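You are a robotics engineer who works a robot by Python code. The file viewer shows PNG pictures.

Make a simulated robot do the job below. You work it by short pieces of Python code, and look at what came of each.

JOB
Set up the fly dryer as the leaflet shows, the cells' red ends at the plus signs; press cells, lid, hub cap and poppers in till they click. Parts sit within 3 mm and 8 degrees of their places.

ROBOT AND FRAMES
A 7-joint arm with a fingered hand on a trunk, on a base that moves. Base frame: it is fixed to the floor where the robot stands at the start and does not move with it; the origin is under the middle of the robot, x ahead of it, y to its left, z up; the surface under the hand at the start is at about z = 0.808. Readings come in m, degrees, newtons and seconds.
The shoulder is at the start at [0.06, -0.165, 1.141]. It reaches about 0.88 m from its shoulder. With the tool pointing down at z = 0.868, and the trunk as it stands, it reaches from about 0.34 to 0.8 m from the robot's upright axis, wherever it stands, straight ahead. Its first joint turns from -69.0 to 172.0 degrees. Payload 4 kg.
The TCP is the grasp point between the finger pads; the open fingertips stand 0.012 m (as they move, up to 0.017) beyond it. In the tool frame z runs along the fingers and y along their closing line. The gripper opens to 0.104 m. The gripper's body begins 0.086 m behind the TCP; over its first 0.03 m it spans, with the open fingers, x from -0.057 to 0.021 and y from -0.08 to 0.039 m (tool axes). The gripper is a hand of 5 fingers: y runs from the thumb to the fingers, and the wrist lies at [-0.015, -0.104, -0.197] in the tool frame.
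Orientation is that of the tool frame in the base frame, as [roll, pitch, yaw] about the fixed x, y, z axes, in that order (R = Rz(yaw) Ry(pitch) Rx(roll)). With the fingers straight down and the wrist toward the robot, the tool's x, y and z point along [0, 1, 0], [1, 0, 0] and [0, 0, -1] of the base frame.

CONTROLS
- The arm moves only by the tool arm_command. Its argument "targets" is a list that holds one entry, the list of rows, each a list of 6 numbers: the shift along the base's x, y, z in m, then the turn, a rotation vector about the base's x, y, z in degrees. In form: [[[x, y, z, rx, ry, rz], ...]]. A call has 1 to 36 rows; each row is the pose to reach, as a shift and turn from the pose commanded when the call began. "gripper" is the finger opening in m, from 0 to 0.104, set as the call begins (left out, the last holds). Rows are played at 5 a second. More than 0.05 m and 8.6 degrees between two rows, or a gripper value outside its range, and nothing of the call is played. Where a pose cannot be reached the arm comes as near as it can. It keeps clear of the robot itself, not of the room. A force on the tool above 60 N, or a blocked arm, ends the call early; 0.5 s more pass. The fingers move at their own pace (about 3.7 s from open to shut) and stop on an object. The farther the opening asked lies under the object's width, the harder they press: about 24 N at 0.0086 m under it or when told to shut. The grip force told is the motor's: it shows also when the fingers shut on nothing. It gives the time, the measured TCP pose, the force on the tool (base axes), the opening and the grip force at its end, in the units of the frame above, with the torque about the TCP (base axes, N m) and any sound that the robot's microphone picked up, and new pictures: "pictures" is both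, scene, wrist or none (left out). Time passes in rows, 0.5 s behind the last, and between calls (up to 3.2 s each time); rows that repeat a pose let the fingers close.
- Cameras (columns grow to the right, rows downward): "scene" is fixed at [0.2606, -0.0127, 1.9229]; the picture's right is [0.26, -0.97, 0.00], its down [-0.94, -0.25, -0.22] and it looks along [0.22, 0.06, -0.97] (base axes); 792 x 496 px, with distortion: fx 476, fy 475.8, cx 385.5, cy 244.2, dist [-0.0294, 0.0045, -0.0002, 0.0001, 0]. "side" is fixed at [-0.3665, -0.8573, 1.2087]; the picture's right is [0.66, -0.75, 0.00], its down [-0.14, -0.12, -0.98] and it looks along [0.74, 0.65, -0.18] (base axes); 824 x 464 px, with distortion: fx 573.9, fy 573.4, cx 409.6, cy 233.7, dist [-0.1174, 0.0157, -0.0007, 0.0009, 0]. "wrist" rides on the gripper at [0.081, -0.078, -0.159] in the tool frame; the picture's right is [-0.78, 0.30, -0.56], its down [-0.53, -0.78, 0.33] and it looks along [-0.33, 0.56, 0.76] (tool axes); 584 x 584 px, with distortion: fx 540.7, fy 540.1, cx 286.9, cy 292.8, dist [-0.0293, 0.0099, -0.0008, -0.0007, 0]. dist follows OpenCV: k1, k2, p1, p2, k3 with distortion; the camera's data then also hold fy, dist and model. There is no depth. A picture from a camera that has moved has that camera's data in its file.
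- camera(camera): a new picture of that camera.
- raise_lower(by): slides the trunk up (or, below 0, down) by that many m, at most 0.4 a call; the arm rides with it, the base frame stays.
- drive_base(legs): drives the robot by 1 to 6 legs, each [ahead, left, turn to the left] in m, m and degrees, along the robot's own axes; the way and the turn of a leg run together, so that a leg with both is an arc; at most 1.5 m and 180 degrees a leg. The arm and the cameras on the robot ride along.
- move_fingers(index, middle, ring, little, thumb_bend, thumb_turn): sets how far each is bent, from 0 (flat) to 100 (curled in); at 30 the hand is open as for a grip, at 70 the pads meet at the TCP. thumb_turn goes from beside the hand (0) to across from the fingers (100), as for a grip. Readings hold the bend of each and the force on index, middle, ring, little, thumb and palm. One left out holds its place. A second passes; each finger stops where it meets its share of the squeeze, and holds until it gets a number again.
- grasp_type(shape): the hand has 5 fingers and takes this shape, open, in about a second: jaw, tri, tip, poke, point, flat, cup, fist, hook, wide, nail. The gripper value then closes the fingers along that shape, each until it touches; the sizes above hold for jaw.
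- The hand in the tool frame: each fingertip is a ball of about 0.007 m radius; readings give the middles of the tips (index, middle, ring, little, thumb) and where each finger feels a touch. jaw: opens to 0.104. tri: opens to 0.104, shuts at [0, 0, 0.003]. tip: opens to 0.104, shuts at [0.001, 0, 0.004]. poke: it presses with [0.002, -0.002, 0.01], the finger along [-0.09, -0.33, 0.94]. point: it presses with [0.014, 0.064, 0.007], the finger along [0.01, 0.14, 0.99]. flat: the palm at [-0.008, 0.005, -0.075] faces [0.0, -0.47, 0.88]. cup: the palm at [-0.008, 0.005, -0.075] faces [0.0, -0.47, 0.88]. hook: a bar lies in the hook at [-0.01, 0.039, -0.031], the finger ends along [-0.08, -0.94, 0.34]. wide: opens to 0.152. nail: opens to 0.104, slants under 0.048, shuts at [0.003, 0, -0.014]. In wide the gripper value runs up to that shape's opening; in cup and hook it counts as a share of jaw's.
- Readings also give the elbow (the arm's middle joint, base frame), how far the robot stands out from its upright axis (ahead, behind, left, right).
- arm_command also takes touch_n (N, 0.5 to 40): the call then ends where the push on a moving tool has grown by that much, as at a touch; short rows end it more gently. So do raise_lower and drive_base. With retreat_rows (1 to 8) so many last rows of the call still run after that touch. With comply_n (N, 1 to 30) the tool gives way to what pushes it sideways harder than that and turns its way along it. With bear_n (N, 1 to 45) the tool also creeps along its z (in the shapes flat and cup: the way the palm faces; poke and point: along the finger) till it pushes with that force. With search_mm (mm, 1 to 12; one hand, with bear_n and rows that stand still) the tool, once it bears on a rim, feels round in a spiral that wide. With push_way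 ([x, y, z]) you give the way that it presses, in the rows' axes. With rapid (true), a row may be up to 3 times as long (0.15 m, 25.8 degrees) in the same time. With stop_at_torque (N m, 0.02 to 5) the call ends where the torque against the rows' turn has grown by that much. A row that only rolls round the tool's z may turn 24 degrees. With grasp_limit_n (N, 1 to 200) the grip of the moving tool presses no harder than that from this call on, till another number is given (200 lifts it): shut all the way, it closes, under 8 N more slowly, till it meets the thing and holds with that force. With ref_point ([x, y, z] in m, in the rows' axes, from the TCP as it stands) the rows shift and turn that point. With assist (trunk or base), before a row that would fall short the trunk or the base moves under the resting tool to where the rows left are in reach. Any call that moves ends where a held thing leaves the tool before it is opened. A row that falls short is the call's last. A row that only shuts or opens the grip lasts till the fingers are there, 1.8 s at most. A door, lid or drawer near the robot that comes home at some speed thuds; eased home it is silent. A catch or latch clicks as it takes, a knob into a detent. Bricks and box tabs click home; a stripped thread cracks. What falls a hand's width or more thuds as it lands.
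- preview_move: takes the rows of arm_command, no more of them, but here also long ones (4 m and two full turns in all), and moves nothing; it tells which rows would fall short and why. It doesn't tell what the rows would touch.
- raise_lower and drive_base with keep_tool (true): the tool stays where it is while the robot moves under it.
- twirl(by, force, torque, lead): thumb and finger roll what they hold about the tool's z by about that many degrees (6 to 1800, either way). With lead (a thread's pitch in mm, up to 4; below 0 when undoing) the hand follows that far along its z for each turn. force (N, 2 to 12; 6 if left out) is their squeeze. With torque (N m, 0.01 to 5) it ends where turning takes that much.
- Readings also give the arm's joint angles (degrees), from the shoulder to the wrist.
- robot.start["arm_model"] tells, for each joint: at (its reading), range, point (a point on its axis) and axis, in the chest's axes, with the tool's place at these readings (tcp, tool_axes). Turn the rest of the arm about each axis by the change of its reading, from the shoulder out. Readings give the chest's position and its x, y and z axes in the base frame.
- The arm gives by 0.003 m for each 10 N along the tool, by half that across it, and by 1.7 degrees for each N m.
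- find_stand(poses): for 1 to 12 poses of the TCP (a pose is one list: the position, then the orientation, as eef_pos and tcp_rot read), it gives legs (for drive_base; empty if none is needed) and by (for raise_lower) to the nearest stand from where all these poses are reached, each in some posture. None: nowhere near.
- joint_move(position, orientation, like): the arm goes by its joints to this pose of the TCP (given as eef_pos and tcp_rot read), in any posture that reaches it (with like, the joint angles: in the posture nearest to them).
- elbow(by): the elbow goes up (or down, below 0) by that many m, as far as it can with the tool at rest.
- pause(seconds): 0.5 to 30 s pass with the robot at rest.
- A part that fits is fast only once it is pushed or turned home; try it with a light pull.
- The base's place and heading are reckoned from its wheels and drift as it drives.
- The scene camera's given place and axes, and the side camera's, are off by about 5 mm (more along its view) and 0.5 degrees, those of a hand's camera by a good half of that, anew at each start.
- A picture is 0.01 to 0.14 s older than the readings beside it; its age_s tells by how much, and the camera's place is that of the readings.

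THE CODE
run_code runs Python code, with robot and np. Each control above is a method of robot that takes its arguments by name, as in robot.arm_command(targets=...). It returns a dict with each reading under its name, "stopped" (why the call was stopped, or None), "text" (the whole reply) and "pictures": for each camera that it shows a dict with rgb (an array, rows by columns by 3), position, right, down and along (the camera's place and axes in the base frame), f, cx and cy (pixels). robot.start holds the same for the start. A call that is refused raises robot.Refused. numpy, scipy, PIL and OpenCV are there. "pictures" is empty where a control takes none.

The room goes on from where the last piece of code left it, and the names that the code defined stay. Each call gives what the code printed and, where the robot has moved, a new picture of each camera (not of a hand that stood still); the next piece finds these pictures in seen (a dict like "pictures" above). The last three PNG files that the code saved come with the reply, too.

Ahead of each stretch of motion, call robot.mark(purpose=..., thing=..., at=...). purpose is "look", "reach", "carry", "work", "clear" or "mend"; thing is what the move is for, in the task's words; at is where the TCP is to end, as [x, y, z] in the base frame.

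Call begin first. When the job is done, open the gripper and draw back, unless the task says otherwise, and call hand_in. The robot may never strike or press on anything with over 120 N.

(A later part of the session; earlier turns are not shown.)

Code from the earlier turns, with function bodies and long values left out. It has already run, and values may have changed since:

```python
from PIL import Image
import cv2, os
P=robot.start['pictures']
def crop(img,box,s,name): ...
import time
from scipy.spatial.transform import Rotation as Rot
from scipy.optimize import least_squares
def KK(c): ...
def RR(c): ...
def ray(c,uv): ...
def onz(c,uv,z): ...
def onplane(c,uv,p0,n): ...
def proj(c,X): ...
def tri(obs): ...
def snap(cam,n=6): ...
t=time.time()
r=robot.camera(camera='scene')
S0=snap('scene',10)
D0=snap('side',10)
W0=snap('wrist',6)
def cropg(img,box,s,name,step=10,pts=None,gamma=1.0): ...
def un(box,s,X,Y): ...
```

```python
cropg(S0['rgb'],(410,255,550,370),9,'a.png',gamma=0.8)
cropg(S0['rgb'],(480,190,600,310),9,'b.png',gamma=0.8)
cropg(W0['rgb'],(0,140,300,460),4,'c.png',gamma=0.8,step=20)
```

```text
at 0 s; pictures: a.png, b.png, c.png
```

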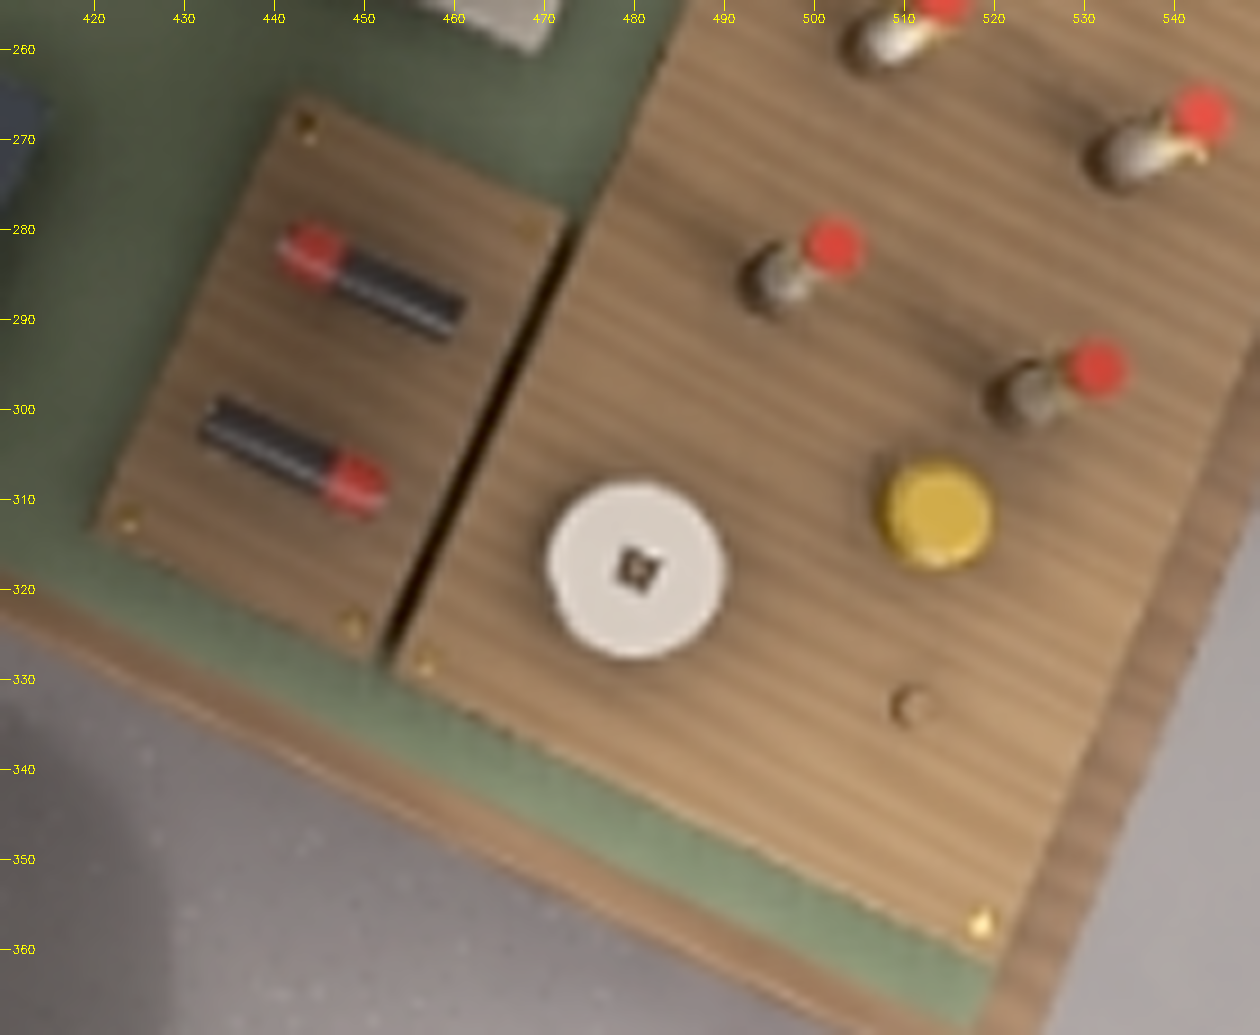

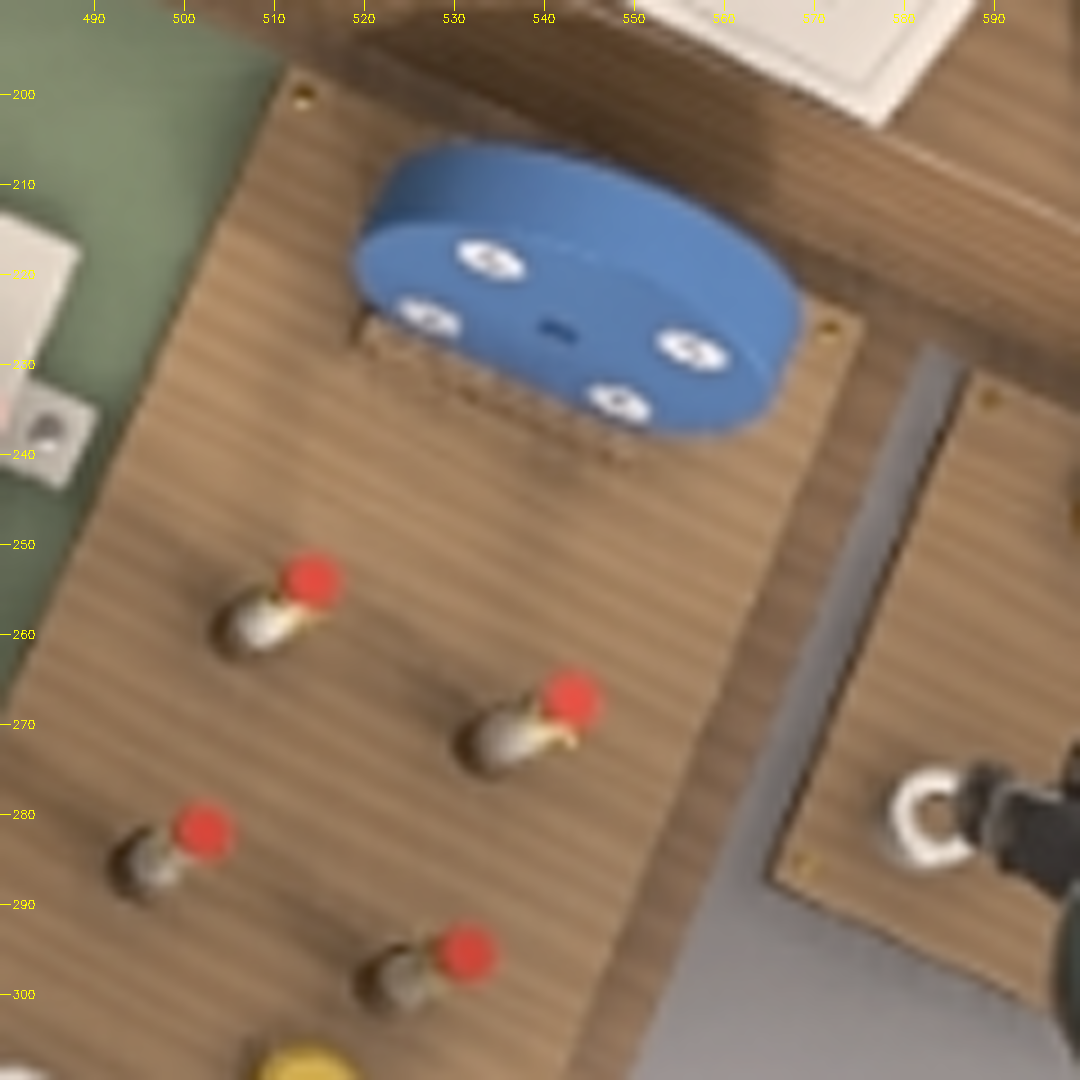

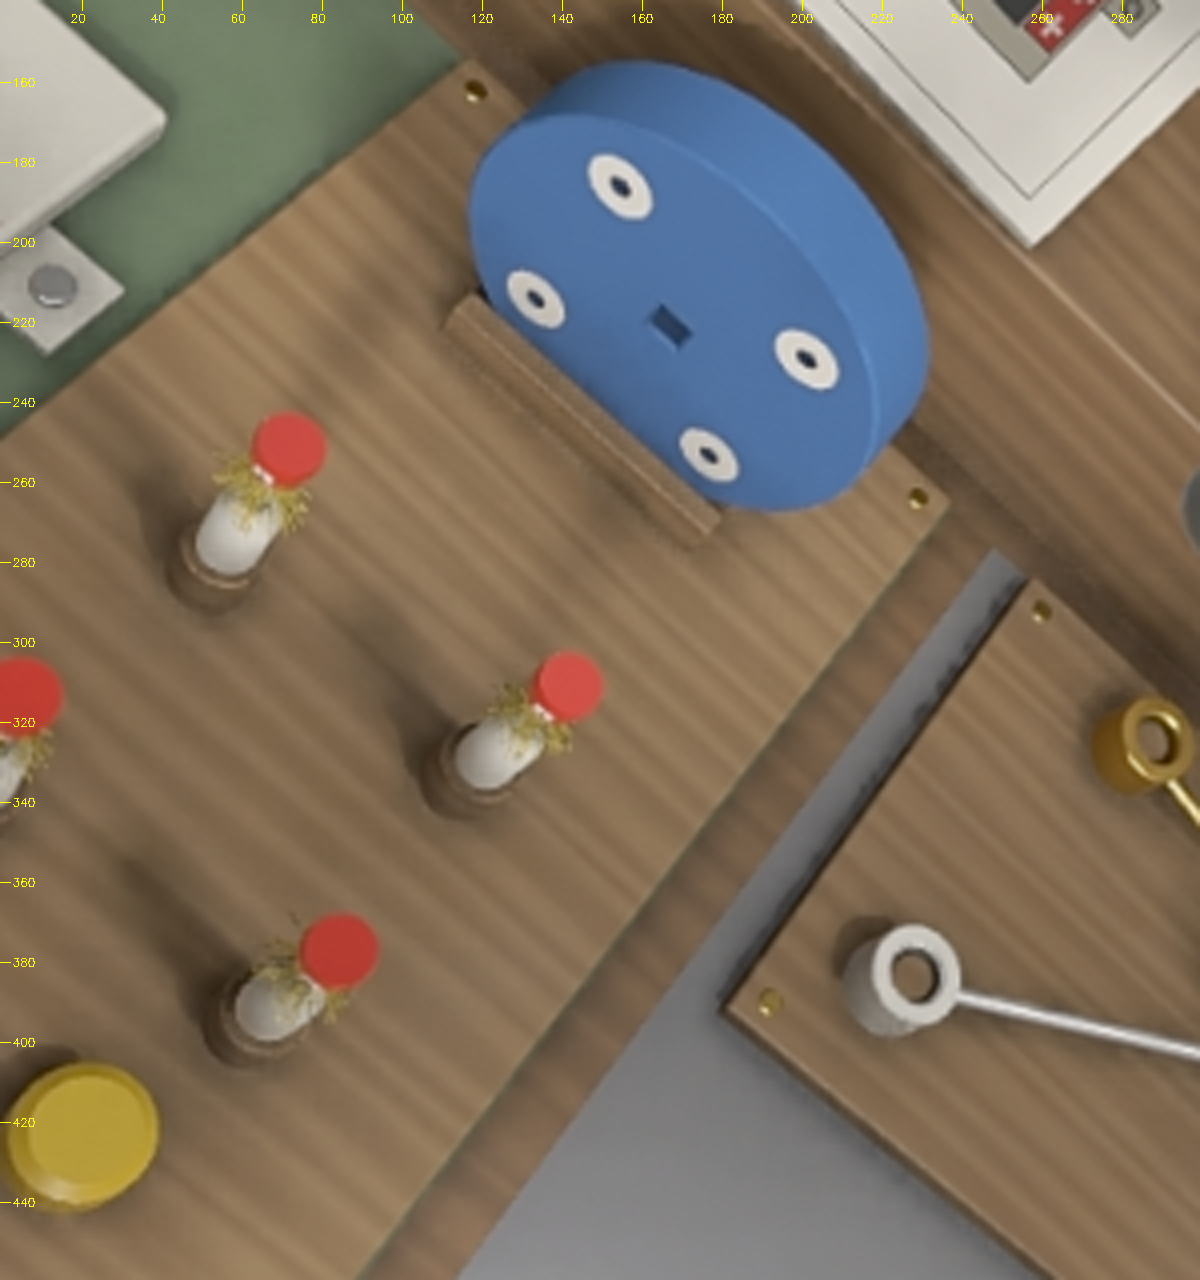

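```python
sA=lambda X,Y: un((385,160),10,X,Y); sB=lambda X,Y: un((410,255),9,X,Y); sC=lambda X,Y: un((480,190),9,X,Y)
dA=lambda X,Y: un((360,230),10,X,Y); dB=lambda X,Y: un((385,262),8,X,Y); wA=lambda X,Y: un((0,140),4,X,Y)
OBS={
'h_ul':{'S':sC(490,260),'D':dB(960,168),'W0':wA(620,186)},
'h_ur':{'S':sC(691,350),'D':dB(1120,211),'W0':wA(806,358)},
'h_ll':{'S':sC(429,317),'D':dB(953,366),'W0':wA(535,298)},
'h_lr':{'S':sC(619,402),'D':dB(1110,416),'W0':wA(708,454)},
'h_c':{'S':sC(557,331),'D':dB(1035,288),'W0':wA(670,327)},
'p1':{'S':sC(313,581),'D':dB(682,256),'W0':wA(289,446)},
'p2':{'S':sC(573,701),'D':dB(887,320),'W0':wA(569,685)},
'p3':{'S':sC(205,831),'D':dB(473,306)},
'p4':{'S':sC(468,954),'D':dB(678,377),'W0':wA(340,950)},
'cap':{'S':sB(941,513),'D':dB(519,626),'W0':wA(86,1130)},
'spc':{'S':sB(637,569),'D':dB(183,606)},
'b_fl':{'S':sC(304,97),'W0':wA(476,91)},
'b_fr':{'S':sC(829,329),'D':dB(1394,526),'W0':wA(917,498)},
'b_nr':{'S':sB(981,922),'D':dB(371,880)},
'c_fr':{'S':sB(527,231),'D':dA(580,992)},
'c_nr':{'S':sB(352,624),'D':dA(116,1114)},
'v_nl':{'S':sC(806,865),'D':dB(1184,713),'W0':wA(769,1001)},
'v_fl':{'S':sC(991,400),'W0':wA(1041,610)},
'screwR':{'S':sA(1001,778),'D':dA(968,883),'W0':wA(53,285)},
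'shaft':{'S':sA(236,546),'D':dA(241,234)},
'pl_nl':{'S':sA(37,636),'D':dA(106,682)},
'pl_nr':{'S':sA(846,1010),'D':dA(688,918)},
'pl_fr':{'S':sA(1042,577),'W0':wA(168,116)},
'tw_nr':{'S':sA(459,285),'D':dA(530,122)},
'plusN':{'S':sA(852,866),'D':dA(765,858)},
'leaf':{'S':sC(880,128),'D':dB(1388,210),'W0':wA(1030,248)},
'ring':{'S':sC(936,815),'D':dB(1324,650),'W0':wA(916,975)},
}
CAM={'S':S0,'D':D0,'W0':W0}
for k,o in OBS.items():
    print(k,*tri([(CAM[c],np.array(uv)) for c,uv in o.items()]))
```

```text
h_ul [ 0.6306 -0.2552  0.8931] [array([-1.7,  1. ]), array([ 2.7, -1. ]), array([-2.3, -0.1])]
h_ur [ 0.6207 -0.3081  0.8936] [array([-1.7,  0.9]), array([ 2.8, -1.2]), array([-2., -0.])]
h_ll [ 0.6305 -0.2554  0.8393] [array([-1.7,  1. ]), array([ 2.7, -1. ]), array([-2. , -0.1])]
h_lr [ 0.6208 -0.3081  0.8395] [array([-1.7,  1. ]), array([ 2.8, -1.1]), array([-1.9, -0.2])]
h_c [ 0.6258 -0.2819  0.867 ] [array([-1.6,  1. ]), array([ 2.9, -1.1]), array([-2.4, -0.4])]
p1 [ 0.5406 -0.2308  0.8844] [array([-1.7,  1.1]), array([ 2.8, -0.8]), array([-2. , -0.4])]
p2 [ 0.5277 -0.2991  0.8849] [array([-1.6,  1. ]), array([ 2.9, -1. ]), array([-2.2, -0.4])]
p3 [ 0.4722 -0.2173  0.8845] [array([-2. ,  1.1]), array([ 2.5, -0.7])]
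p4 [ 0.4597 -0.2866  0.8846] [array([-1.5,  1.1]), array([ 2.9, -0.8]), array([-2.3, -0.4])]
cap [ 0.4239 -0.2696  0.8305] [array([-1.4,  1. ]), array([ 2.9, -0.7]), array([-2.3, -0. ])]
spc [ 0.3899 -0.1977  0.827 ] [array([-1.9,  1.1]), array([ 2.6, -0.6])]
b_fl [ 0.6955 -0.2191  0.8095] [array([-0.5,  0.2]), array([ 1.2, -0. ])]
b_fr [ 0.6646 -0.3668  0.8116] [array([-1.7,  1.1]), array([ 2.9, -1.2]), array([-1.7, -0.5])]
b_nr [ 0.3278 -0.3042  0.8112] [array([-1.9,  1.1]), array([ 3. , -0.7])]
c_fr [ 0.4703 -0.1534  0.811 ] [array([-1.7,  1. ]), array([ 2.3, -0.5])]
c_nr [ 0.3591 -0.133   0.8119] [array([-1.7,  1.1]), array([ 2.4, -0.4])]
v_nl [ 0.5201 -0.3872  0.8112] [array([-1.6,  0.9]), array([ 3.1, -1.2]), array([-2., -0.])]
v_fl [ 0.6631 -0.418   0.8039] [array([-0.4, -0.1]), array([0.8, 0.4])]
screwR [ 0.5826 -0.1692  0.8088] [array([-1.6,  1.1]), array([ 3. , -0.7]), array([-2.7, -0.5])]
shaft [0.5554 0.0202 0.9273] [array([-1.8,  1.2]), array([ 2. , -0.4])]
pl_nl [0.5549 0.0645 0.8124] [array([-1.8,  1.2]), array([ 2.2, -0.4])]
pl_nr [ 0.5162 -0.1445  0.8127] [array([-1.9,  1.1]), array([ 2.5, -0.6])]
pl_fr [ 0.6349 -0.1689  0.8148] [array([-0.6,  0.4]), array([ 2. , -0.4])]
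tw_nr [ 0.6185 -0.012   0.9482] [array([-1.9,  1.2]), array([ 2. , -0.5])]
plusN [ 0.5501 -0.1378  0.8157] [array([-1.9,  1.1]), array([ 2.4, -0.6])]
leaf [ 0.6939 -0.3458  0.8854] [array([-2.1,  0.9]), array([ 2.8, -1.4]), array([-1.6,  0.4])]
ring [ 0.5377 -0.4123  0.8276] [array([-1.5,  1. ]), array([ 3.1, -1.3]), array([-2.2, -0.5])]
at 0 s; pictures: none, as the robot has not moved
```

```python
def adj(c,p):
    c2=dict(c); R=Rot.from_rotvec(p[3:]).as_matrix()
    c2['position']=np.array(c['position'])+p[:3]
    for k in('right','down','along'): c2[k]=R@np.array(c[k])
    return c2
names=list(OBS)
X0=np.array([tri([(CAM[c],np.array(uv)) for c,uv in OBS[k].items()])[0] for k in names])
def res(p):
    cs={'S':adj(S0,p[0:6]),'D':adj(D0,p[6:12]),'W0':adj(W0,p[12:18])}
    X=p[18:].reshape(-1,3); r=[]
    for k,x in zip(names,X):
        for c,uv in OBS[k].items(): r+=list((proj(cs[c],x)[0]-uv)/0.25)
    r+=list(p[0:3]/.005)+list(p[3:6]/.006)+list(p[6:9]/.005)+list(p[9:12]/.006)+list(p[12:15]/.0025)+list(p[15:18]/.0035)
    return np.array(r)
sol=least_squares(res,np.r_[np.zeros(18),X0.ravel()],x_scale=0.001)
p=sol.x; print(p[:18].reshape(3,6), sol.cost)
S1=adj(S0,p[:6]);D1=adj(D0,p[6:12]);W01=adj(W0,p[12:18])
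PT=dict(zip(names,p[18:].reshape(-1,3)))
d=PT['b_fr']-PT['b_nr']; ang=np.arctan2(d[1],d[0]); print(np.degrees(ang))
d=PT['pl_nl']-PT['pl_nr']; print(np.degrees(np.arctan2(d[1],d[0]))-90)
B=Rot.from_euler('z',ang).as_matrix()
for k in names: print(k,PT[k],B.T@PT[k])
def sb(uv,z): return B.T@onz(S1,uv,z)
print('lid',onz(S1,(258,139),.812),sb((258,139),.812))
print('bench corners',sb((180,211),.805),sb((257,80),.805),sb((520,378),.805))
print('vise base',sb((324,269),.83),sb((345,232),.83),sb((415,267),.83),sb((394,307),.83),sb((345,255.5),.845))
print('reel',sb((305,189),.87))
for z in(0.9,1.0,1.1): print('handle',z,sb((62,277),z),sb((85,288),z),sb((52,343),z))
print('floor/door',sb((243,298),0),sb((135,490),0),sb((268,256),0))
print('base',onz(S1,(325,365),.25),onz(S1,(428,390),.25))
print('leaflet top',B.T@tri([(S1,np.array((663,92))),(D1,np.array((608.5,159)))])[0])
```

```text
[[ 0.0001  0.0005 -0.0008  0.0007  0.003   0.0009]
 [ 0.0011 -0.0019  0.0004 -0.0028 -0.0048 -0.0018]
 [-0.0003  0.0003  0.0001  0.0012  0.0005 -0.0006]] 11.27409649930757
-10.46930412841798
-10.50330862956406
h_ul [ 0.63   -0.2561  0.8948] [ 0.666  -0.1374  0.8948]
h_ur [ 0.6202 -0.3088  0.8951] [ 0.6659 -0.191   0.8951]
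h_ll [ 0.6298 -0.2562  0.841 ] [ 0.6659 -0.1375  0.841 ]
h_lr [ 0.6201 -0.3088  0.8411] [ 0.6659 -0.191   0.8411]
h_c [ 0.6251 -0.283   0.8687] [ 0.6661 -0.1647  0.8687]
p1 [ 0.5399 -0.2315  0.8859] [ 0.573  -0.1296  0.8859]
p2 [ 0.5272 -0.2998  0.8864] [ 0.5729 -0.1991  0.8864]
p3 [ 0.4721 -0.2188  0.8861] [ 0.504  -0.1294  0.8861]
p4 [ 0.4593 -0.2873  0.8861] [ 0.5038 -0.1991  0.8861]
cap [ 0.4238 -0.2701  0.8319] [ 0.4658 -0.1886  0.8319]
spc [ 0.39   -0.1992  0.8285] [ 0.4197 -0.125   0.8285]
b_fl [ 0.691  -0.2177  0.8133] [ 0.7191 -0.0885  0.8133]
b_fr [ 0.6636 -0.3676  0.8132] [ 0.7193 -0.2409  0.8132]
b_nr [ 0.3279 -0.3056  0.8127] [ 0.3779 -0.2409  0.8127]
c_fr [ 0.4703 -0.1552  0.8128] [ 0.4907 -0.0671  0.8128]
c_nr [ 0.3594 -0.1346  0.8133] [ 0.3779 -0.0671  0.8133]
v_nl [ 0.5198 -0.3878  0.8126] [ 0.5816 -0.2869  0.8126]
v_fl [ 0.6566 -0.4133  0.8118] [ 0.7208 -0.2871  0.8118]
screwR [ 0.582  -0.1706  0.8108] [ 0.6033 -0.062   0.8108]
shaft [0.5552 0.0183 0.929 ] [0.5426 0.1189 0.929 ]
pl_nl [0.5548 0.0624 0.8143] [0.5342 0.1622 0.8143]
pl_nr [ 0.5161 -0.1463  0.8146] [ 0.5341 -0.0501  0.8146]
pl_fr [ 0.6312 -0.1675  0.8175] [ 0.6511 -0.0501  0.8175]
tw_nr [ 0.618  -0.0139  0.9501] [0.6103 0.0986 0.9501]
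plusN [ 0.5499 -0.1396  0.8176] [ 0.5661 -0.0374  0.8176]
leaf [ 0.6934 -0.3462  0.8867] [ 0.7447 -0.2145  0.8867]
ring [ 0.5371 -0.4131  0.829 ] [ 0.6032 -0.3086  0.829 ]
lid [0.682 0.438 0.812] [0.5911 0.5546 0.812 ]
bench corners [0.3428 0.6388 0.805 ] [0.7389 0.6427 0.805 ] [ 0.3374 -0.2638  0.805 ]
vise base [0.3658 0.2475 0.83  ] [0.4663 0.2434 0.83  ] [0.4617 0.0586 0.83  ] [0.3568 0.0628 0.83  ] [0.4134 0.2153 0.845 ]
reel [0.5107 0.3665 0.87  ]
handle 0.9 [0.0922 0.7463 0.9   ] [0.0943 0.6862 0.9   ] [-0.0367  0.6855  0.9   ]
handle 1.0 [0.1084 0.6768 1.    ] [0.1103 0.6225 1.    ] [-0.0078  0.6219  1.    ]
handle 1.1 [0.1247 0.6072 1.1   ] [0.1264 0.5589 1.1   ] [0.0211 0.5583 1.1   ]
floor/door [0.1988 0.6503 0.    ] [-0.6125  0.6653  0.    ] [0.3953 0.6422 0.    ]
base [0.1635 0.1781 0.25  ] [ 0.1761 -0.1813  0.25  ]
leaflet top [ 0.8916 -0.2203  1.1478]
at 0 s; pictures: none, as the robot has not moved
```

```python
ang=np.radians(-10.48); B=Rot.from_euler('z',ang).as_matrix()
AM=robot.start['arm_model']; q0=np.array(AM['at']); JR=np.array(AM['range']); JP=np.array(AM['point']); JA=np.array(AM['axis']); JA/=np.linalg.norm(JA,axis=1)[:,None]
def orth(M):
    u,s,vt=np.linalg.svd(M); return u@vt
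T0=orth(np.array(AM['tool_axes']).T); tcp0=np.array(AM['tcp'])
def fk(q):
    R=np.eye(3);t=np.zeros(3);pts=[];axs=[]
    for i in range(7):
        pts.append(R@JP[i]+t); axs.append(R@JA[i])
        Ri=Rot.from_rotvec(JA[i]*np.radians(q[i]-q0[i])).as_matrix()
        t=R@(JP[i]-Ri@JP[i])+t; R=R@Ri
    return R@tcp0+t,R@T0,np.array(pts),np.array(axs)
def ik(p,R,q,chest,it=60,k0=0.02):
    q=np.array(q,float); mid=JR.mean(1); half=(JR[:,1]-JR[:,0])/2
    for i in range(it):
        pp,RRr,pts,axs=fk(q)
        e=np.r_[p-chest-pp,0.2*Rot.from_matrix(R@RRr.T).as_rotvec()]
        J=np.vstack([np.cross(axs,pp-pts).T,0.2*axs.T])
        Ji=J.T@np.linalg.inv(J@J.T+1e-5*np.eye(6))
        g=-k0*((q-mid)/half)**5
        dq=Ji@e+(np.eye(7)-Ji@J)@g
        dq*=min(1,0.2/np.abs(dq).max())
        q=np.clip(q+np.degrees(dq),JR[:,0],JR[:,1])
    return q,np.linalg.norm(e),pts[3]+chest
RD=np.array([[0,1,0],[1,0,0],[0,0,-1.]]).T   # fingers down in bench axes
def Rz(a): return Rot.from_euler('z',a,degrees=True).as_matrix()
def Ry(a): return Rot.from_euler('y',a,degrees=True).as_matrix()
def Rx(a): return Rot.from_euler('x',a,degrees=True).as_matrix()
def RH(phi):
    z=np.array([1.,0,0]); y=np.array([0,-np.cos(np.radians(phi)),-np.sin(np.radians(phi))]); return np.c_[np.cross(y,z),y,z]
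def path_ik(poses,q,chest,n=8):
    p0,R0=fk(q)[:2]; p0=B.T@(p0+chest); R0=B.T@R0
    for nm,p1,R1 in poses:
        rv=Rot.from_matrix(R1@R0.T).as_rotvec(); em=0
        for s in np.linspace(0,1,n+1)[1:]:
            q,e,el=ik(B@(p0+(np.array(p1)-p0)*s),B@Rot.from_rotvec(rv*s).as_matrix()@R0,q,chest,it=15); em=max(em,e)
        print(nm,np.round(q),round(e,4),round(em,4),B.T@el); p0=np.array(p1);R0=R1
    return q
ch=np.array(robot.start['chest position'])
def tb(*o): 
    X,r=tri([(c,np.array(uv)) for c,uv in o]); return B.T@X,r
print('near cell + end',tb((S1,sB(383,497)),(D1,dA(228,1038))))
print('far cell - end',tb((S1,sB(458,321)),(D1,dA(426,978))))
for nm,pp in(('near',[(208,416),(381,496)]),('far',[(284,243),(458,321)])): print(nm,[sb(sB(*x),.822) for x in pp])
print('holder',tb((S1,sA(556,795)),(D1,dA(501,708))),tb((S1,sA(655,570)),(D1,dA(692,664))))
for x in[(556,795),(655,570),(725,598),(815,648),(888,677),(790,885),(722,870)]: print(sb(sA(*x),.838))
print('plus',sb(sA(852,866),.818),sb(sA(893,773),.818))
q=path_ik([('cellN',(.405,-.035,.822),RD),('pl',(.59,0,.826),RD),('90',(.52,-.02,.9),Rz(90)@RD),('cellF',(.46,-.035,.822),Rz(180)@RD),('90',(.52,-.02,.9),Rz(90)@RD),('pl',(.565,0,.826),RD)],q0,ch)
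q=path_ik([('cellN',(.405,-.035,.822),RD),('pl',(.59,0,.826),RD),('90',(.52,-.02,.9),Rz(-90)@RD),('cellF',(.46,-.035,.822),Rz(-179)@RD)],q0,ch)
```

```text
near cell + end (array([ 0.4096, -0.0602,  0.8195]), [array([-0.1,  0.1]), array([ 0.2, -0. ])])
far cell - end (array([ 0.459 , -0.059 ,  0.8206]), [array([-0.2,  0.1]), array([ 0.3, -0.1])])
near [array([ 0.4091, -0.0112,  0.822 ]), array([ 0.4096, -0.0596,  0.822 ])]
far [array([ 0.4583, -0.0104,  0.822 ]), array([ 0.4592, -0.0593,  0.822 ])]
holder (array([0.5477, 0.0325, 0.8369]), [array([ 0.6, -0.4]), array([-0.8,  0.2])]) (array([0.6067, 0.0348, 0.836 ]), [array([-0.,  0.]), array([ 0., -0.])])
[0.546  0.0334 0.838 ]
[0.6061 0.0348 0.838 ]
[0.607 0.017 0.838]
[ 0.605  -0.0071  0.838 ]
[ 0.606  -0.0254  0.838 ]
[ 0.5499 -0.0247  0.838 ]
[ 0.5463 -0.0089  0.838 ]
plus [ 0.5659 -0.0372  0.818 ] [ 0.5911 -0.037   0.818 ]
cellN [-66. 147.  35. 140.  33. -72. 136.] 0.0228 0.0228 [ 0.3892 -0.2746  1.2463]
pl [-66. 147.  41. 105.  51. -50. 109.] 0.0595 0.0595 [ 0.3892 -0.2732  1.2479]
90 [-51. 147.  22. 101.   1.  31.  89.] 0.0035 0.0353 [ 0.3539 -0.2845  1.3102]
cellF [-66. 147.  41.  88. -36.  75.  43.] 0.0827 0.0827 [ 0.3892 -0.2733  1.2478]
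90 [-54. 143.  28. 101. -13.  31. 100.] 0.0 0.0673 [ 0.3544 -0.3046  1.2914]
pl [-66. 147.  41. 110.  48. -53. 112.] 0.0495 0.0495 [ 0.3892 -0.2732  1.2479]
cellN [-66. 147.  35. 140.  33. -72. 136.] 0.0228 0.0228 [ 0.3892 -0.2746  1.2463]
pl [-66. 147.  41. 105.  51. -50. 109.] 0.0595 0.0595 [ 0.3892 -0.2732  1.2479]
90 [-66. 147.  57.  96.  99. -99. 168.] 0.0995 0.1005 [ 0.3888 -0.2702  1.2525]
cellF [-60. 147.  14.  96. 164. -57. 172.] 0.1285 0.1285 [ 0.3771 -0.2824  1.2685]
at 0 s; pictures: none, as the robot has not moved
```

```python
def rodr(a,th):
    K=np.array([[0,-a[2],a[1]],[a[2],0,-a[0]],[-a[1],a[0],0]]); return np.eye(3)+np.sin(th)*K+(1-np.cos(th))*K@K
def fk(q):
    R=np.eye(3);t=np.zeros(3);pts=[];axs=[]
    for i in range(7):
        pts.append(R@JP[i]+t); axs.append(R@JA[i])
        Ri=rodr(JA[i],np.radians(q[i]-q0[i]))
        t=R@(JP[i]-Ri@JP[i])+t; R=R@Ri
    return R@tcp0+t,R@T0,np.array(pts),np.array(axs)
print(fk(np.zeros(7)))
for dz in(0.1,0.2,0.27):
    c=ch+[0,0,dz]; print('dz',dz)
    q=path_ik([('cellN',(.41,-.035,.822),RD),('pl',(.59,0,.826),RD),('90',(.52,-.02,.9),Rz(90)@RD),('cellF',(.46,-.035,.822),Rz(180)@RD),('90',(.52,-.02,.9),Rz(90)@RD),('pl',(.565,0,.826),RD)],q0,c)
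def rows_abs(poses,p0,R0):
    return [list(map(float,np.r_[B@np.array(p)-p0,np.degrees(Rot.from_matrix(B@R@R0.T).as_rotvec())])) for p,R in poses]
p0=np.array(robot.start['eef_pos']);R0=Rot.from_euler('xyz',robot.start['tcp_rot'],degrees=True).as_matrix()
print(robot.preview_move(targets=[rows_abs([((.41,-.035,.9),RD),((.41,-.035,.822),RD),((.59,0,.826),RD),((.52,-.02,.9),Rz(90)@RD),((.46,-.035,.822),Rz(180)@RD),((.52,-.02,.9),Rz(90)@RD),((.565,0,.826),RD)],p0,R0)])['text'])
```

```text
(array([ 0.0244, -0.149 , -0.8799]), array([[ 0.0001,  0.7991, -0.6012],
       [ 1.    , -0.0022, -0.0028],
       [-0.0035, -0.6012, -0.7991]]), array([[ 0.0589, -0.0909,  0.0003],
       [ 0.0589, -0.1609,  0.0005],
       [ 0.0591, -0.1613, -0.1015],
       [ 0.0793, -0.1622, -0.3394],
       [ 0.0594, -0.1625, -0.4418],
       [ 0.0595, -0.1633, -0.6594],
       [ 0.0596, -0.1635, -0.7144]]), array([[ 0.    , -1.    ,  0.0036],
       [-1.    ,  0.    , -0.0009],
       [ 0.0009, -0.0037, -1.    ],
       [ 0.    , -1.    ,  0.0036],
       [ 0.0008, -0.0036, -1.    ],
       [ 0.0001, -1.    ,  0.0035],
       [ 0.0008, -0.0035, -1.    ]]))
dz 0.1
cellN [-66. 147.  28. 132.  19. -72. 148.] 0.1594 0.1594 [ 0.389  -0.2766  1.3446]
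pl [-66. 147.  34. 101.  37. -46. 126.] 0.1771 0.1771 [ 0.3892 -0.275   1.346 ]
90 [-66. 146.  27.  97.  -2.  24.  83.] 0.016 0.1464 [ 0.3871 -0.2823  1.3431]
cellF [-66. 147.  34.  84. -33.  64.  36.] 0.1752 0.1752 [ 0.3892 -0.275   1.346 ]
90 [-66. 147.  25.  97.   3.  24.  79.] 0.0086 0.1621 [ 0.3889 -0.2773  1.344 ]
pl [-66. 147.  34. 106.  34. -49. 129.] 0.1693 0.1693 [ 0.3892 -0.275   1.3459]
dz 0.2
cellN [-66. 147.  23. 127.   9. -76. 158.] 0.3022 0.3022 [ 0.3888 -0.2778  1.4436]
pl [-66. 147.  29.  98.  23. -47. 142.] 0.3049 0.3049 [ 0.389  -0.2763  1.4448]
90 [-66. 141.  37.  94. -18.  18.  89.] 0.1976 0.2794 [ 0.3767 -0.3066  1.4387]
cellF [-66. 147.  28.  80. -29.  55.  29.] 0.2797 0.2797 [ 0.389  -0.2764  1.4447]
90 [-66. 147.  23.  90.  26.  21.  53.] 0.1523 0.2697 [ 0.3888 -0.2779  1.4436]
pl [-66. 147.  29. 102.  21. -50. 144.] 0.2991 0.2991 [ 0.389  -0.2763  1.4448]
dz 0.27
cellN [-66. 147.  21. 124.   3. -82. 164.] 0.4039 0.4039 [ 0.3887 -0.2785  1.5132]
pl [-66. 147.  26.  96.  14. -49. 152.] 0.397 0.397 [ 0.3889 -0.2771  1.5142]
90 [ -66.  147.    7.   89. -107.  -27.  172.] 0.2544 0.3739 [ 0.3876 -0.2826  1.5111]
cellF [ -66.  147.    6.   78. -164.  -45.  172.] 0.3597 0.3597 [ 0.3874 -0.2831  1.5109]
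90 [ -66.  147.    7.   89. -107.  -27.  172.] 0.2544 0.3406 [ 0.3876 -0.2826  1.5111]
pl [-66. 147.  26. 100.  13. -53. 153.] 0.3925 0.3925 [ 0.3889 -0.277   1.5142]
would fall short: row 1, 2, 3, 4, 5, 6, 7 (row 1: joint 4 at its end (1 is at the shoulder); short by 0.11 m and 4.0 degrees; another posture of the arm reaches the last pose; with assist the robot looks for a place from which the rows are in reach)
fingertips at the last pose, as now bent (base frame): [[0.613, -0.105, 0.824], [0.611, -0.122, 0.823], [0.607, -0.139, 0.827], [0.603, -0.153, 0.846], [0.496, -0.09, 0.825]]
at 0 s; pictures: scene, wrist, side
```

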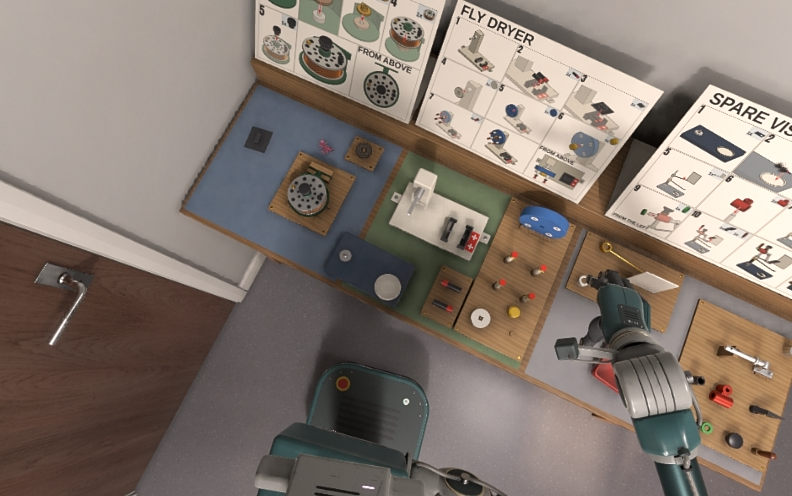

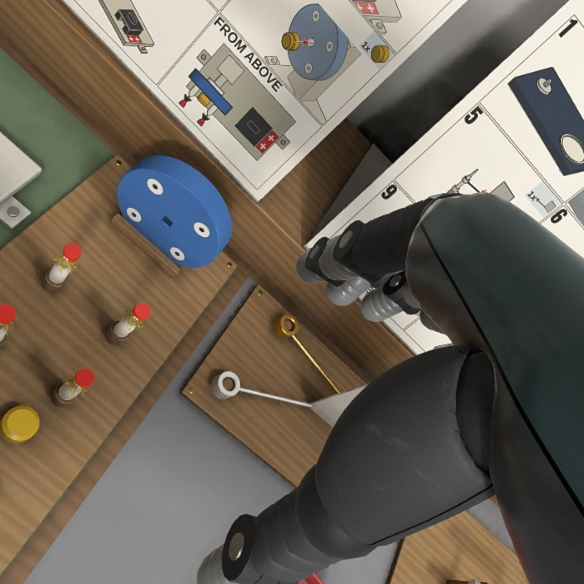

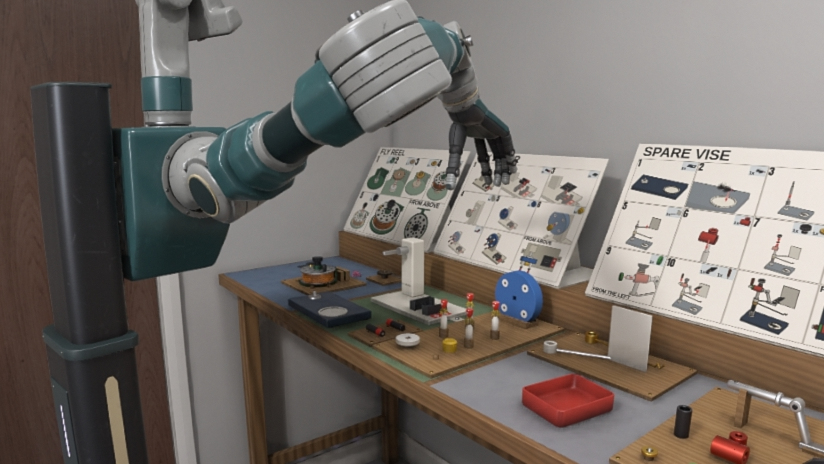

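```python
qn=np.array([10,60,10,120,90,-30,30.])
def scan(c):
    print('chest',B.T@c)
    q=path_ik([('cellN',(.41,-.035,.822),RD),('pl',(.59,0,.826),RD),('90',(.52,-.02,.9),Rz(90)@RD),('cellF',(.46,-.035,.822),Rz(180)@RD),('90',(.52,-.02,.9),Rz(90)@RD),('pl',(.565,0,.826),RD),
     ('lidpl',(.578,0,.85),Rz(90)@RD),('spc',(.42,-.125,.824),Rz(90)@RD),('spc0',(.42,-.125,.824),RD),('wheel',(.676,-.165,.905),RD),('wheelin',(.53,.119,.966),RD)],qn,c)
    path_ik([('H%d'%f,(.52,.119,.929),RH(f)) for f in(0,30,60,90,120)],q,c)
    path_ik([('y90',(.5,0,.9),Rz(90)@RD)]+[('H%d'%f,(.52,.119,.929),RH(f)) for f in(180,150,120,90,60)],q,c)
for d in([0,0,.1],[0,0,.2],[-.1,.12,.1],[-.1,.12,.2]): scan(ch+B@np.array(d))
```

```text
chest [ 0.002  -0.0046  1.2413]
cellN [  3.  34. -40. 128.  -3. -86.  59.] 0.0 0.0 [ 0.1531 -0.3247  0.9553]
pl [ 28.  23. -38.  96.   8. -78.  49.] 0.0 0.0 [ 0.2697 -0.2457  0.9686]
90 [ 41.  45. -46.  96.  84. -71. -46.] 0.0 0.0 [ 0.3053 -0.3454  1.0632]
cellF [  56.   31.  -74.   77.   93. -103. -125.] 0.0 0.0 [ 0.3664 -0.2649  1.0792]
90 [ 53.  50. -63.  96.  92. -61. -45.] 0.0 0.0 [ 0.3214 -0.3632  1.1095]
pl [ 38.  35. -59. 101.  16. -77.  67.] 0.0 0.0 [ 0.3055 -0.2956  1.0214]
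lidpl [ 55.  40. -67.  77.  95. -60. -56.] 0.0 0.0 [ 0.3517 -0.3104  1.0934]
spc [ 35.  70. -64. 109.  97. -45. -59.] 0.0 0.0 [ 0.2282 -0.445   1.1375]
spc0 [ 10.  61. -49. 130.   9. -72.  76.] 0.0 0.0 [ 0.1857 -0.4292  1.069 ]
wheel [ 44.  48. -45.  88.  38. -66.  41.] 0.0 0.0 [ 0.3069 -0.3599  1.0824]
wheelin [  55.   19.  -62.  106.   22. -103.   72.] 0.0 0.0 [ 0.3739 -0.1951  1.0599]
H0 [  16.  -10.  -52.   74.  -83. -101.  172.] 0.0231 0.0231 [ 0.1787 -0.063   0.9255]
H30 [  3. -22. -34.  85. -87. -81. 172.] 0.0695 0.0695 [ 0.0972 -0.0108  0.9321]
H60 [ -5. -23. -25.  97. -75. -67. 172.] 0.1196 0.1196 [ 0.0574 -0.0162  0.9312]
H90 [-11. -23. -16. 108. -53. -52. 172.] 0.1495 0.1495 [ 0.0239 -0.0253  0.9326]
H120 [-13. -23.  -8. 116. -18. -48. 172.] 0.138 0.1496 [ 0.013  -0.0298  0.9332]
y90 [ 53.  50. -66. 101.  90. -59. -40.] 0.0 0.0 [ 0.3237 -0.3613  1.1107]
H180 [ 17.  30. -61. 110. -59. -35.  -2.] 0.0 0.0 [ 0.2142 -0.2869  0.9551]
H150 [ 32.  31. -73. 115. -26. -55. -42.] 0.0 0.0 [ 0.2786 -0.2814  0.9901]
H120 [ 40.  25. -78. 114. -11. -77. -70.] 0.0 0.0 [ 0.3169 -0.24    1.0043]
H90 [ 46.  16. -82. 107.  -5. -98. -91.] 0.0 0.0 [ 0.3394 -0.1855  1.0133]
H60 [  50.    8.  -89.   96.   -4. -114. -110.] 0.0 0.0 [ 0.3525 -0.1347  1.0266]
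chest [ 0.002  -0.0046  1.3413]
cellN [ -8.  23. -32. 112. -13. -68.  52.] 0.0 0.0 [ 0.0835 -0.2811  1.0267]
pl [ 20.  15. -32.  81.  -2. -63.  44.] 0.0 0.0 [ 0.2291 -0.2069  1.0362]
90 [ 35.  41. -49.  86.  82. -63. -56.] 0.0 0.0 [ 0.2902 -0.3286  1.1311]
cellF [  49.   24.  -75.   61.   86.  -96. -136.] 0.0 0.0 [ 0.3524 -0.2282  1.1395]
90 [ 41.  44. -59.  86.  87. -57. -55.] 0.0 0.0 [ 0.3039 -0.339   1.155 ]
pl [ 22.  23. -45.  87.   2. -65.  56.] 0.0 0.0 [ 0.2427 -0.2482  1.0534]
lidpl [ 46.  32. -62.  62.  93. -56. -69.] 0.0 0.0 [ 0.3373 -0.2728  1.1422]
spc [ 22.  59. -58.  94.  94. -43. -70.] 0.0 0.0 [ 0.2214 -0.4155  1.1712]
spc0 [-13.  36. -24. 114.  -3. -60.  52.] 0.0 0.0 [ 0.079  -0.3517  1.066 ]
wheel [ 29.  34. -27.  78.  24. -60.  29.] 0.0 0.0 [ 0.2754 -0.3027  1.0997]
wheelin [ 30.   9. -45.  99.  -3. -93.  54.] 0.0 0.0 [ 0.2739 -0.1573  1.0558]
H0 [ 14. -16. -44.  51. -90. -94. 172.] 0.0925 0.0925 [ 0.1594 -0.0307  1.0315]
H30 [  4. -20. -32.  68. -88. -78. 172.] 0.1324 0.1324 [ 0.1079 -0.0229  1.0273]
H60 [ -6. -23. -18.  82. -82. -56. 172.] 0.1691 0.1691 [ 0.0527 -0.0193  1.0304]
H90 [-12. -23.  -1.  97. -55. -33. 172.] 0.1917 0.1967 [ 0.0221 -0.0303  1.0309]
H120 [-13. -23.   1. 102.  -7. -32. 172.] 0.1216 0.1845 [ 0.0134 -0.0325  1.0321]
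y90 [ 36.  41. -53.  90.  80. -60. -51.] 0.0 0.0 [ 0.2906 -0.3306  1.1332]
H180 [-10.  -3. -18.  91. -55.  11. -41.] 0.0 0.0 [ 0.0473 -0.1381  1.0041]
H150 [  8.  20. -51.  99. -40. -32. -51.] 0.0 0.0 [ 0.1647 -0.2415  1.022 ]
H120 [ 19.  19. -63. 100. -26. -59. -78.] 0.0 0.0 [ 0.2192 -0.2235  1.0352]
H90 [ 25.  12. -69.  94. -24. -82. -99.] 0.0 0.0 [ 0.247  -0.1774  1.0411]
H60 [  29.    4.  -74.   82.  -28.  -98. -117.] 0.0 0.0 [ 0.2598 -0.1281  1.0481]
chest [-0.098   0.1154  1.2413]
cellN [  5.  48. -25. 115.  18. -68.  50.] 0.0 0.0 [ 0.0723 -0.2699  1.0126]
pl [ 36.  32. -34.  77.  23. -63.  34.] 0.0 0.0 [ 0.2025 -0.1651  1.0121]
90 [ 48.  43. -39.  67.  91. -82. -72.] 0.0 0.0 [ 0.228  -0.2157  1.083 ]
cellF [  62.   31.  -73.   49.   87. -109. -152.] 0.0 0.0 [ 0.2808 -0.1425  1.1049]
90 [ 57.  49. -59.  67. 104. -73. -73.] 0.0 0.0 [ 0.2354 -0.2354  1.1233]
pl [ 47.  44. -61.  83.  32. -57.  54.] 0.0 0.0 [ 0.2191 -0.2196  1.0746]
lidpl [ 62.  32. -59.  37. 102. -75. -87.] 0.0 0.0 [ 0.282  -0.1477  1.1118]
spc [ 34.  65. -50.  79. 110. -65. -85.] 0.0 0.0 [ 0.1408 -0.3112  1.1188]
spc0 [ 15.  72. -45. 111.  28. -48.  63.] 0.0 0.0 [ 0.0914 -0.3389  1.135 ]
wheel [ 58.  43. -46.  49.  54. -53.  10.] 0.0 0.0 [ 0.2525 -0.2078  1.1162]
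wheelin [ 56.  34. -56.  98.  32. -86.  59.] 0.0 0.0 [ 0.2644 -0.1634  1.0901]
H0 [ 16.   1. -36.  80. -80. -83. 172.] 0.0199 0.0199 [ 0.0982 -0.0055  0.9203]
H30 [  7. -23.  -8.  89. -84. -58. 172.] 0.0317 0.0322 [0.0225 0.1089 0.9336]
H60 [  7. -23.  -2.  99. -58. -55. 172.] 0.0436 0.0436 [0.02   0.1081 0.933 ]
H90 [  7. -23.   5. 107. -29. -56. 172.] 0.051 0.051 [0.0223 0.1062 0.9324]
H120 [  8. -23.  15. 110.   1. -59. 172.] 0.061 0.061 [0.0278 0.104  0.932 ]
y90 [ 53.  49. -54.  74. 100. -73. -67.] 0.0 0.0 [ 0.2249 -0.2401  1.1108]
H180 [  6.  30. -27. 101. -11.  -4. -49.] 0.0 0.0 [ 0.0689 -0.1811  0.9461]
H150 [ 22.  42. -48. 108.  -7. -30. -60.] 0.0 0.0 [ 0.138  -0.2257  1.0045]
H120 [ 36.  42. -62. 110.   1. -56. -80.] 0.0 0.0 [ 0.1909 -0.2123  1.0348]
H90 [ 46.  35. -73. 107.   2. -79. -98.] 0.0 0.0 [ 0.2303 -0.1727  1.0466]
H60 [  53.   28.  -84.   99.   -1.  -97. -114.] 0.0 0.0 [ 0.2608 -0.1267  1.0594]
chest [-0.098   0.1154  1.3413]
cellN [ -1.  36. -22. 101.   9. -56.  43.] 0.0 0.0 [ 0.0376 -0.2206  1.0623]
pl [ 31.  23. -29.  61.  16. -49.  29.] 0.0 0.0 [ 0.1891 -0.1224  1.0813]
90 [ 43.  37. -38.  54.  88. -76. -83.] 0.0 0.0 [ 0.2246 -0.1853  1.1492]
cellF [  57.   15.  -66.   15.   73. -100. -172.] 0.0 0.0012 [ 0.2825 -0.0474  1.1695]
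90 [ 170.  -23.  -57.    2.   81. -110. -172.] 1.1655 1.2422 [0.0034 0.1223 1.6451]
pl [ 170.  -23.  -56.    2.   82.  -96. -172.] 1.2729 1.328 [0.0032 0.1221 1.6452]
lidpl [ 170.  -23.  -36.    2.  101.  -99. -172.] 1.3222 1.3329 [-0.0005  0.117   1.6479]
spc [ 170.  -23.  -39.    2.   98. -115. -172.] 1.2748 1.3424 [-0.0002  0.1176  1.6476]
spc0 [ 170.  -23.  -51.    2.   85. -114. -172.] 1.2237 1.3651 [0.0019 0.1207 1.646 ]
wheel [ 170.  -23.  -44.    2.   91.  -91. -172.] 1.3403 1.3403 [0.0009 0.1194 1.6466]
wheelin [ 170.  -23.  -44.    2.   91. -115. -172.] 1.0602 1.2935 [0.0006 0.1189 1.6469]
H0 [ 170.  -23.  -52.    2.   83.  -93. -172.] 1.0904 1.0904 [0.0024 0.1213 1.6456]
H30 [ 170.  -23.  -34.    2.  100. -114. -172.] 1.0625 1.1264 [-0.0008  0.1163  1.6482]
H60 [ 170.  -23.  -53.    2.   81. -106. -172.] 1.0014 1.1055 [0.0025 0.1214 1.6456]
H90 [ 170.  -23.  -39.    2.   95.  -91. -172.] 1.0943 1.0987 [-0.      0.1179  1.6475]
H120 [ 170.  -23.  -36.    2.   97. -115. -172.] 1.0367 1.0936 [-0.0006  0.1166  1.6481]
y90 [ 170.  -23.  -54.    2.   81. -105. -172.] 1.1747 1.1747 [0.0028 0.1217 1.6454]
H180 [ 170.  -23.  -43.    2.   91.  -93. -172.] 1.1106 1.222 [0.0006 0.119  1.6469]
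H150 [ 170.  -23.  -32.    2.  101. -112. -172.] 1.0773 1.1204 [-0.001   0.1156  1.6486]
H120 [ 170.  -23.  -47.    2.   85. -111. -172.] 1.0042 1.0953 [0.0011 0.1197 1.6465]
H90 [ 170.  -23.  -40.    2.   91.  -92. -172.] 1.0816 1.0915 [0.0002 0.1182 1.6473]
H60 [ 170.  -23.  -35.    2.   95. -115. -172.] 1.0294 1.0942 [-0.0007  0.1165  1.6482]
at 0 s; pictures: none, as the robot has not moved
```

```python
LOG=[]
def pose(r): return np.array(r['eef_pos']),Rot.from_euler('xyz',r['tcp_rot'],degrees=True).as_matrix()
def mark(purpose,thing,at): robot.mark(purpose=purpose,thing=thing,at=[float(x) for x in B@np.array(at)])
mark('reach','first cell',(.41,-.035,.822))
r=robot.raise_lower(by=0.17); print(r['text']); last=r
W1=snap('wrist',6); W1['r']=r
cropg(W1['rgb'],(0,0,400,300),3.4,'a.png',step=50)
```

```text
t: 2.6
eef_pos: [0.4128, -0.3204, 1.2895]
tcp_rot: [-179.9, -0.2, 90.0]
contact_force: [0.3, -0.6, 0.1]
torque: [-0.02, -0.06, 0.01]
finger_gap: 0.1037
grasp_force: 0.0
shape: jaw
bend: [30.0, 30.0, 30.0, 30.0, 30.0, 97.0]
finger forces: [0.0, 0.1, 0.0, 0.0, 0.0, 0.0]
fingertips: [[0.0067, 0.0578, 0.0032], [-0.0109, 0.059, 0.0037], [-0.0277, 0.0585, 0.0002], [-0.0426, 0.0567, -0.0192], [0.0008, -0.0593, 0.002]]
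joint angles: [23.1, 111.7, 0.2, 123.9, 100.3, -66.7, 34.4]
elbow: [0.0305, -0.482, 1.4336]
trunk travel left (down, up): [-0.806, 0.104]
robot x, y, heading: [-0.0021, -0.0022, -0.1]
stands out: [0.488, 0.24, 0.24, 0.565]
chest position: [0.0009, -0.0056, 1.3104]
chest axes: [[1.0, 0.0, -0.0009], [0.0, 1.0, 0.0037], [0.0009, -0.0037, 1.0]]
at 3 s; pictures: scene, wrist, side, a.png
```

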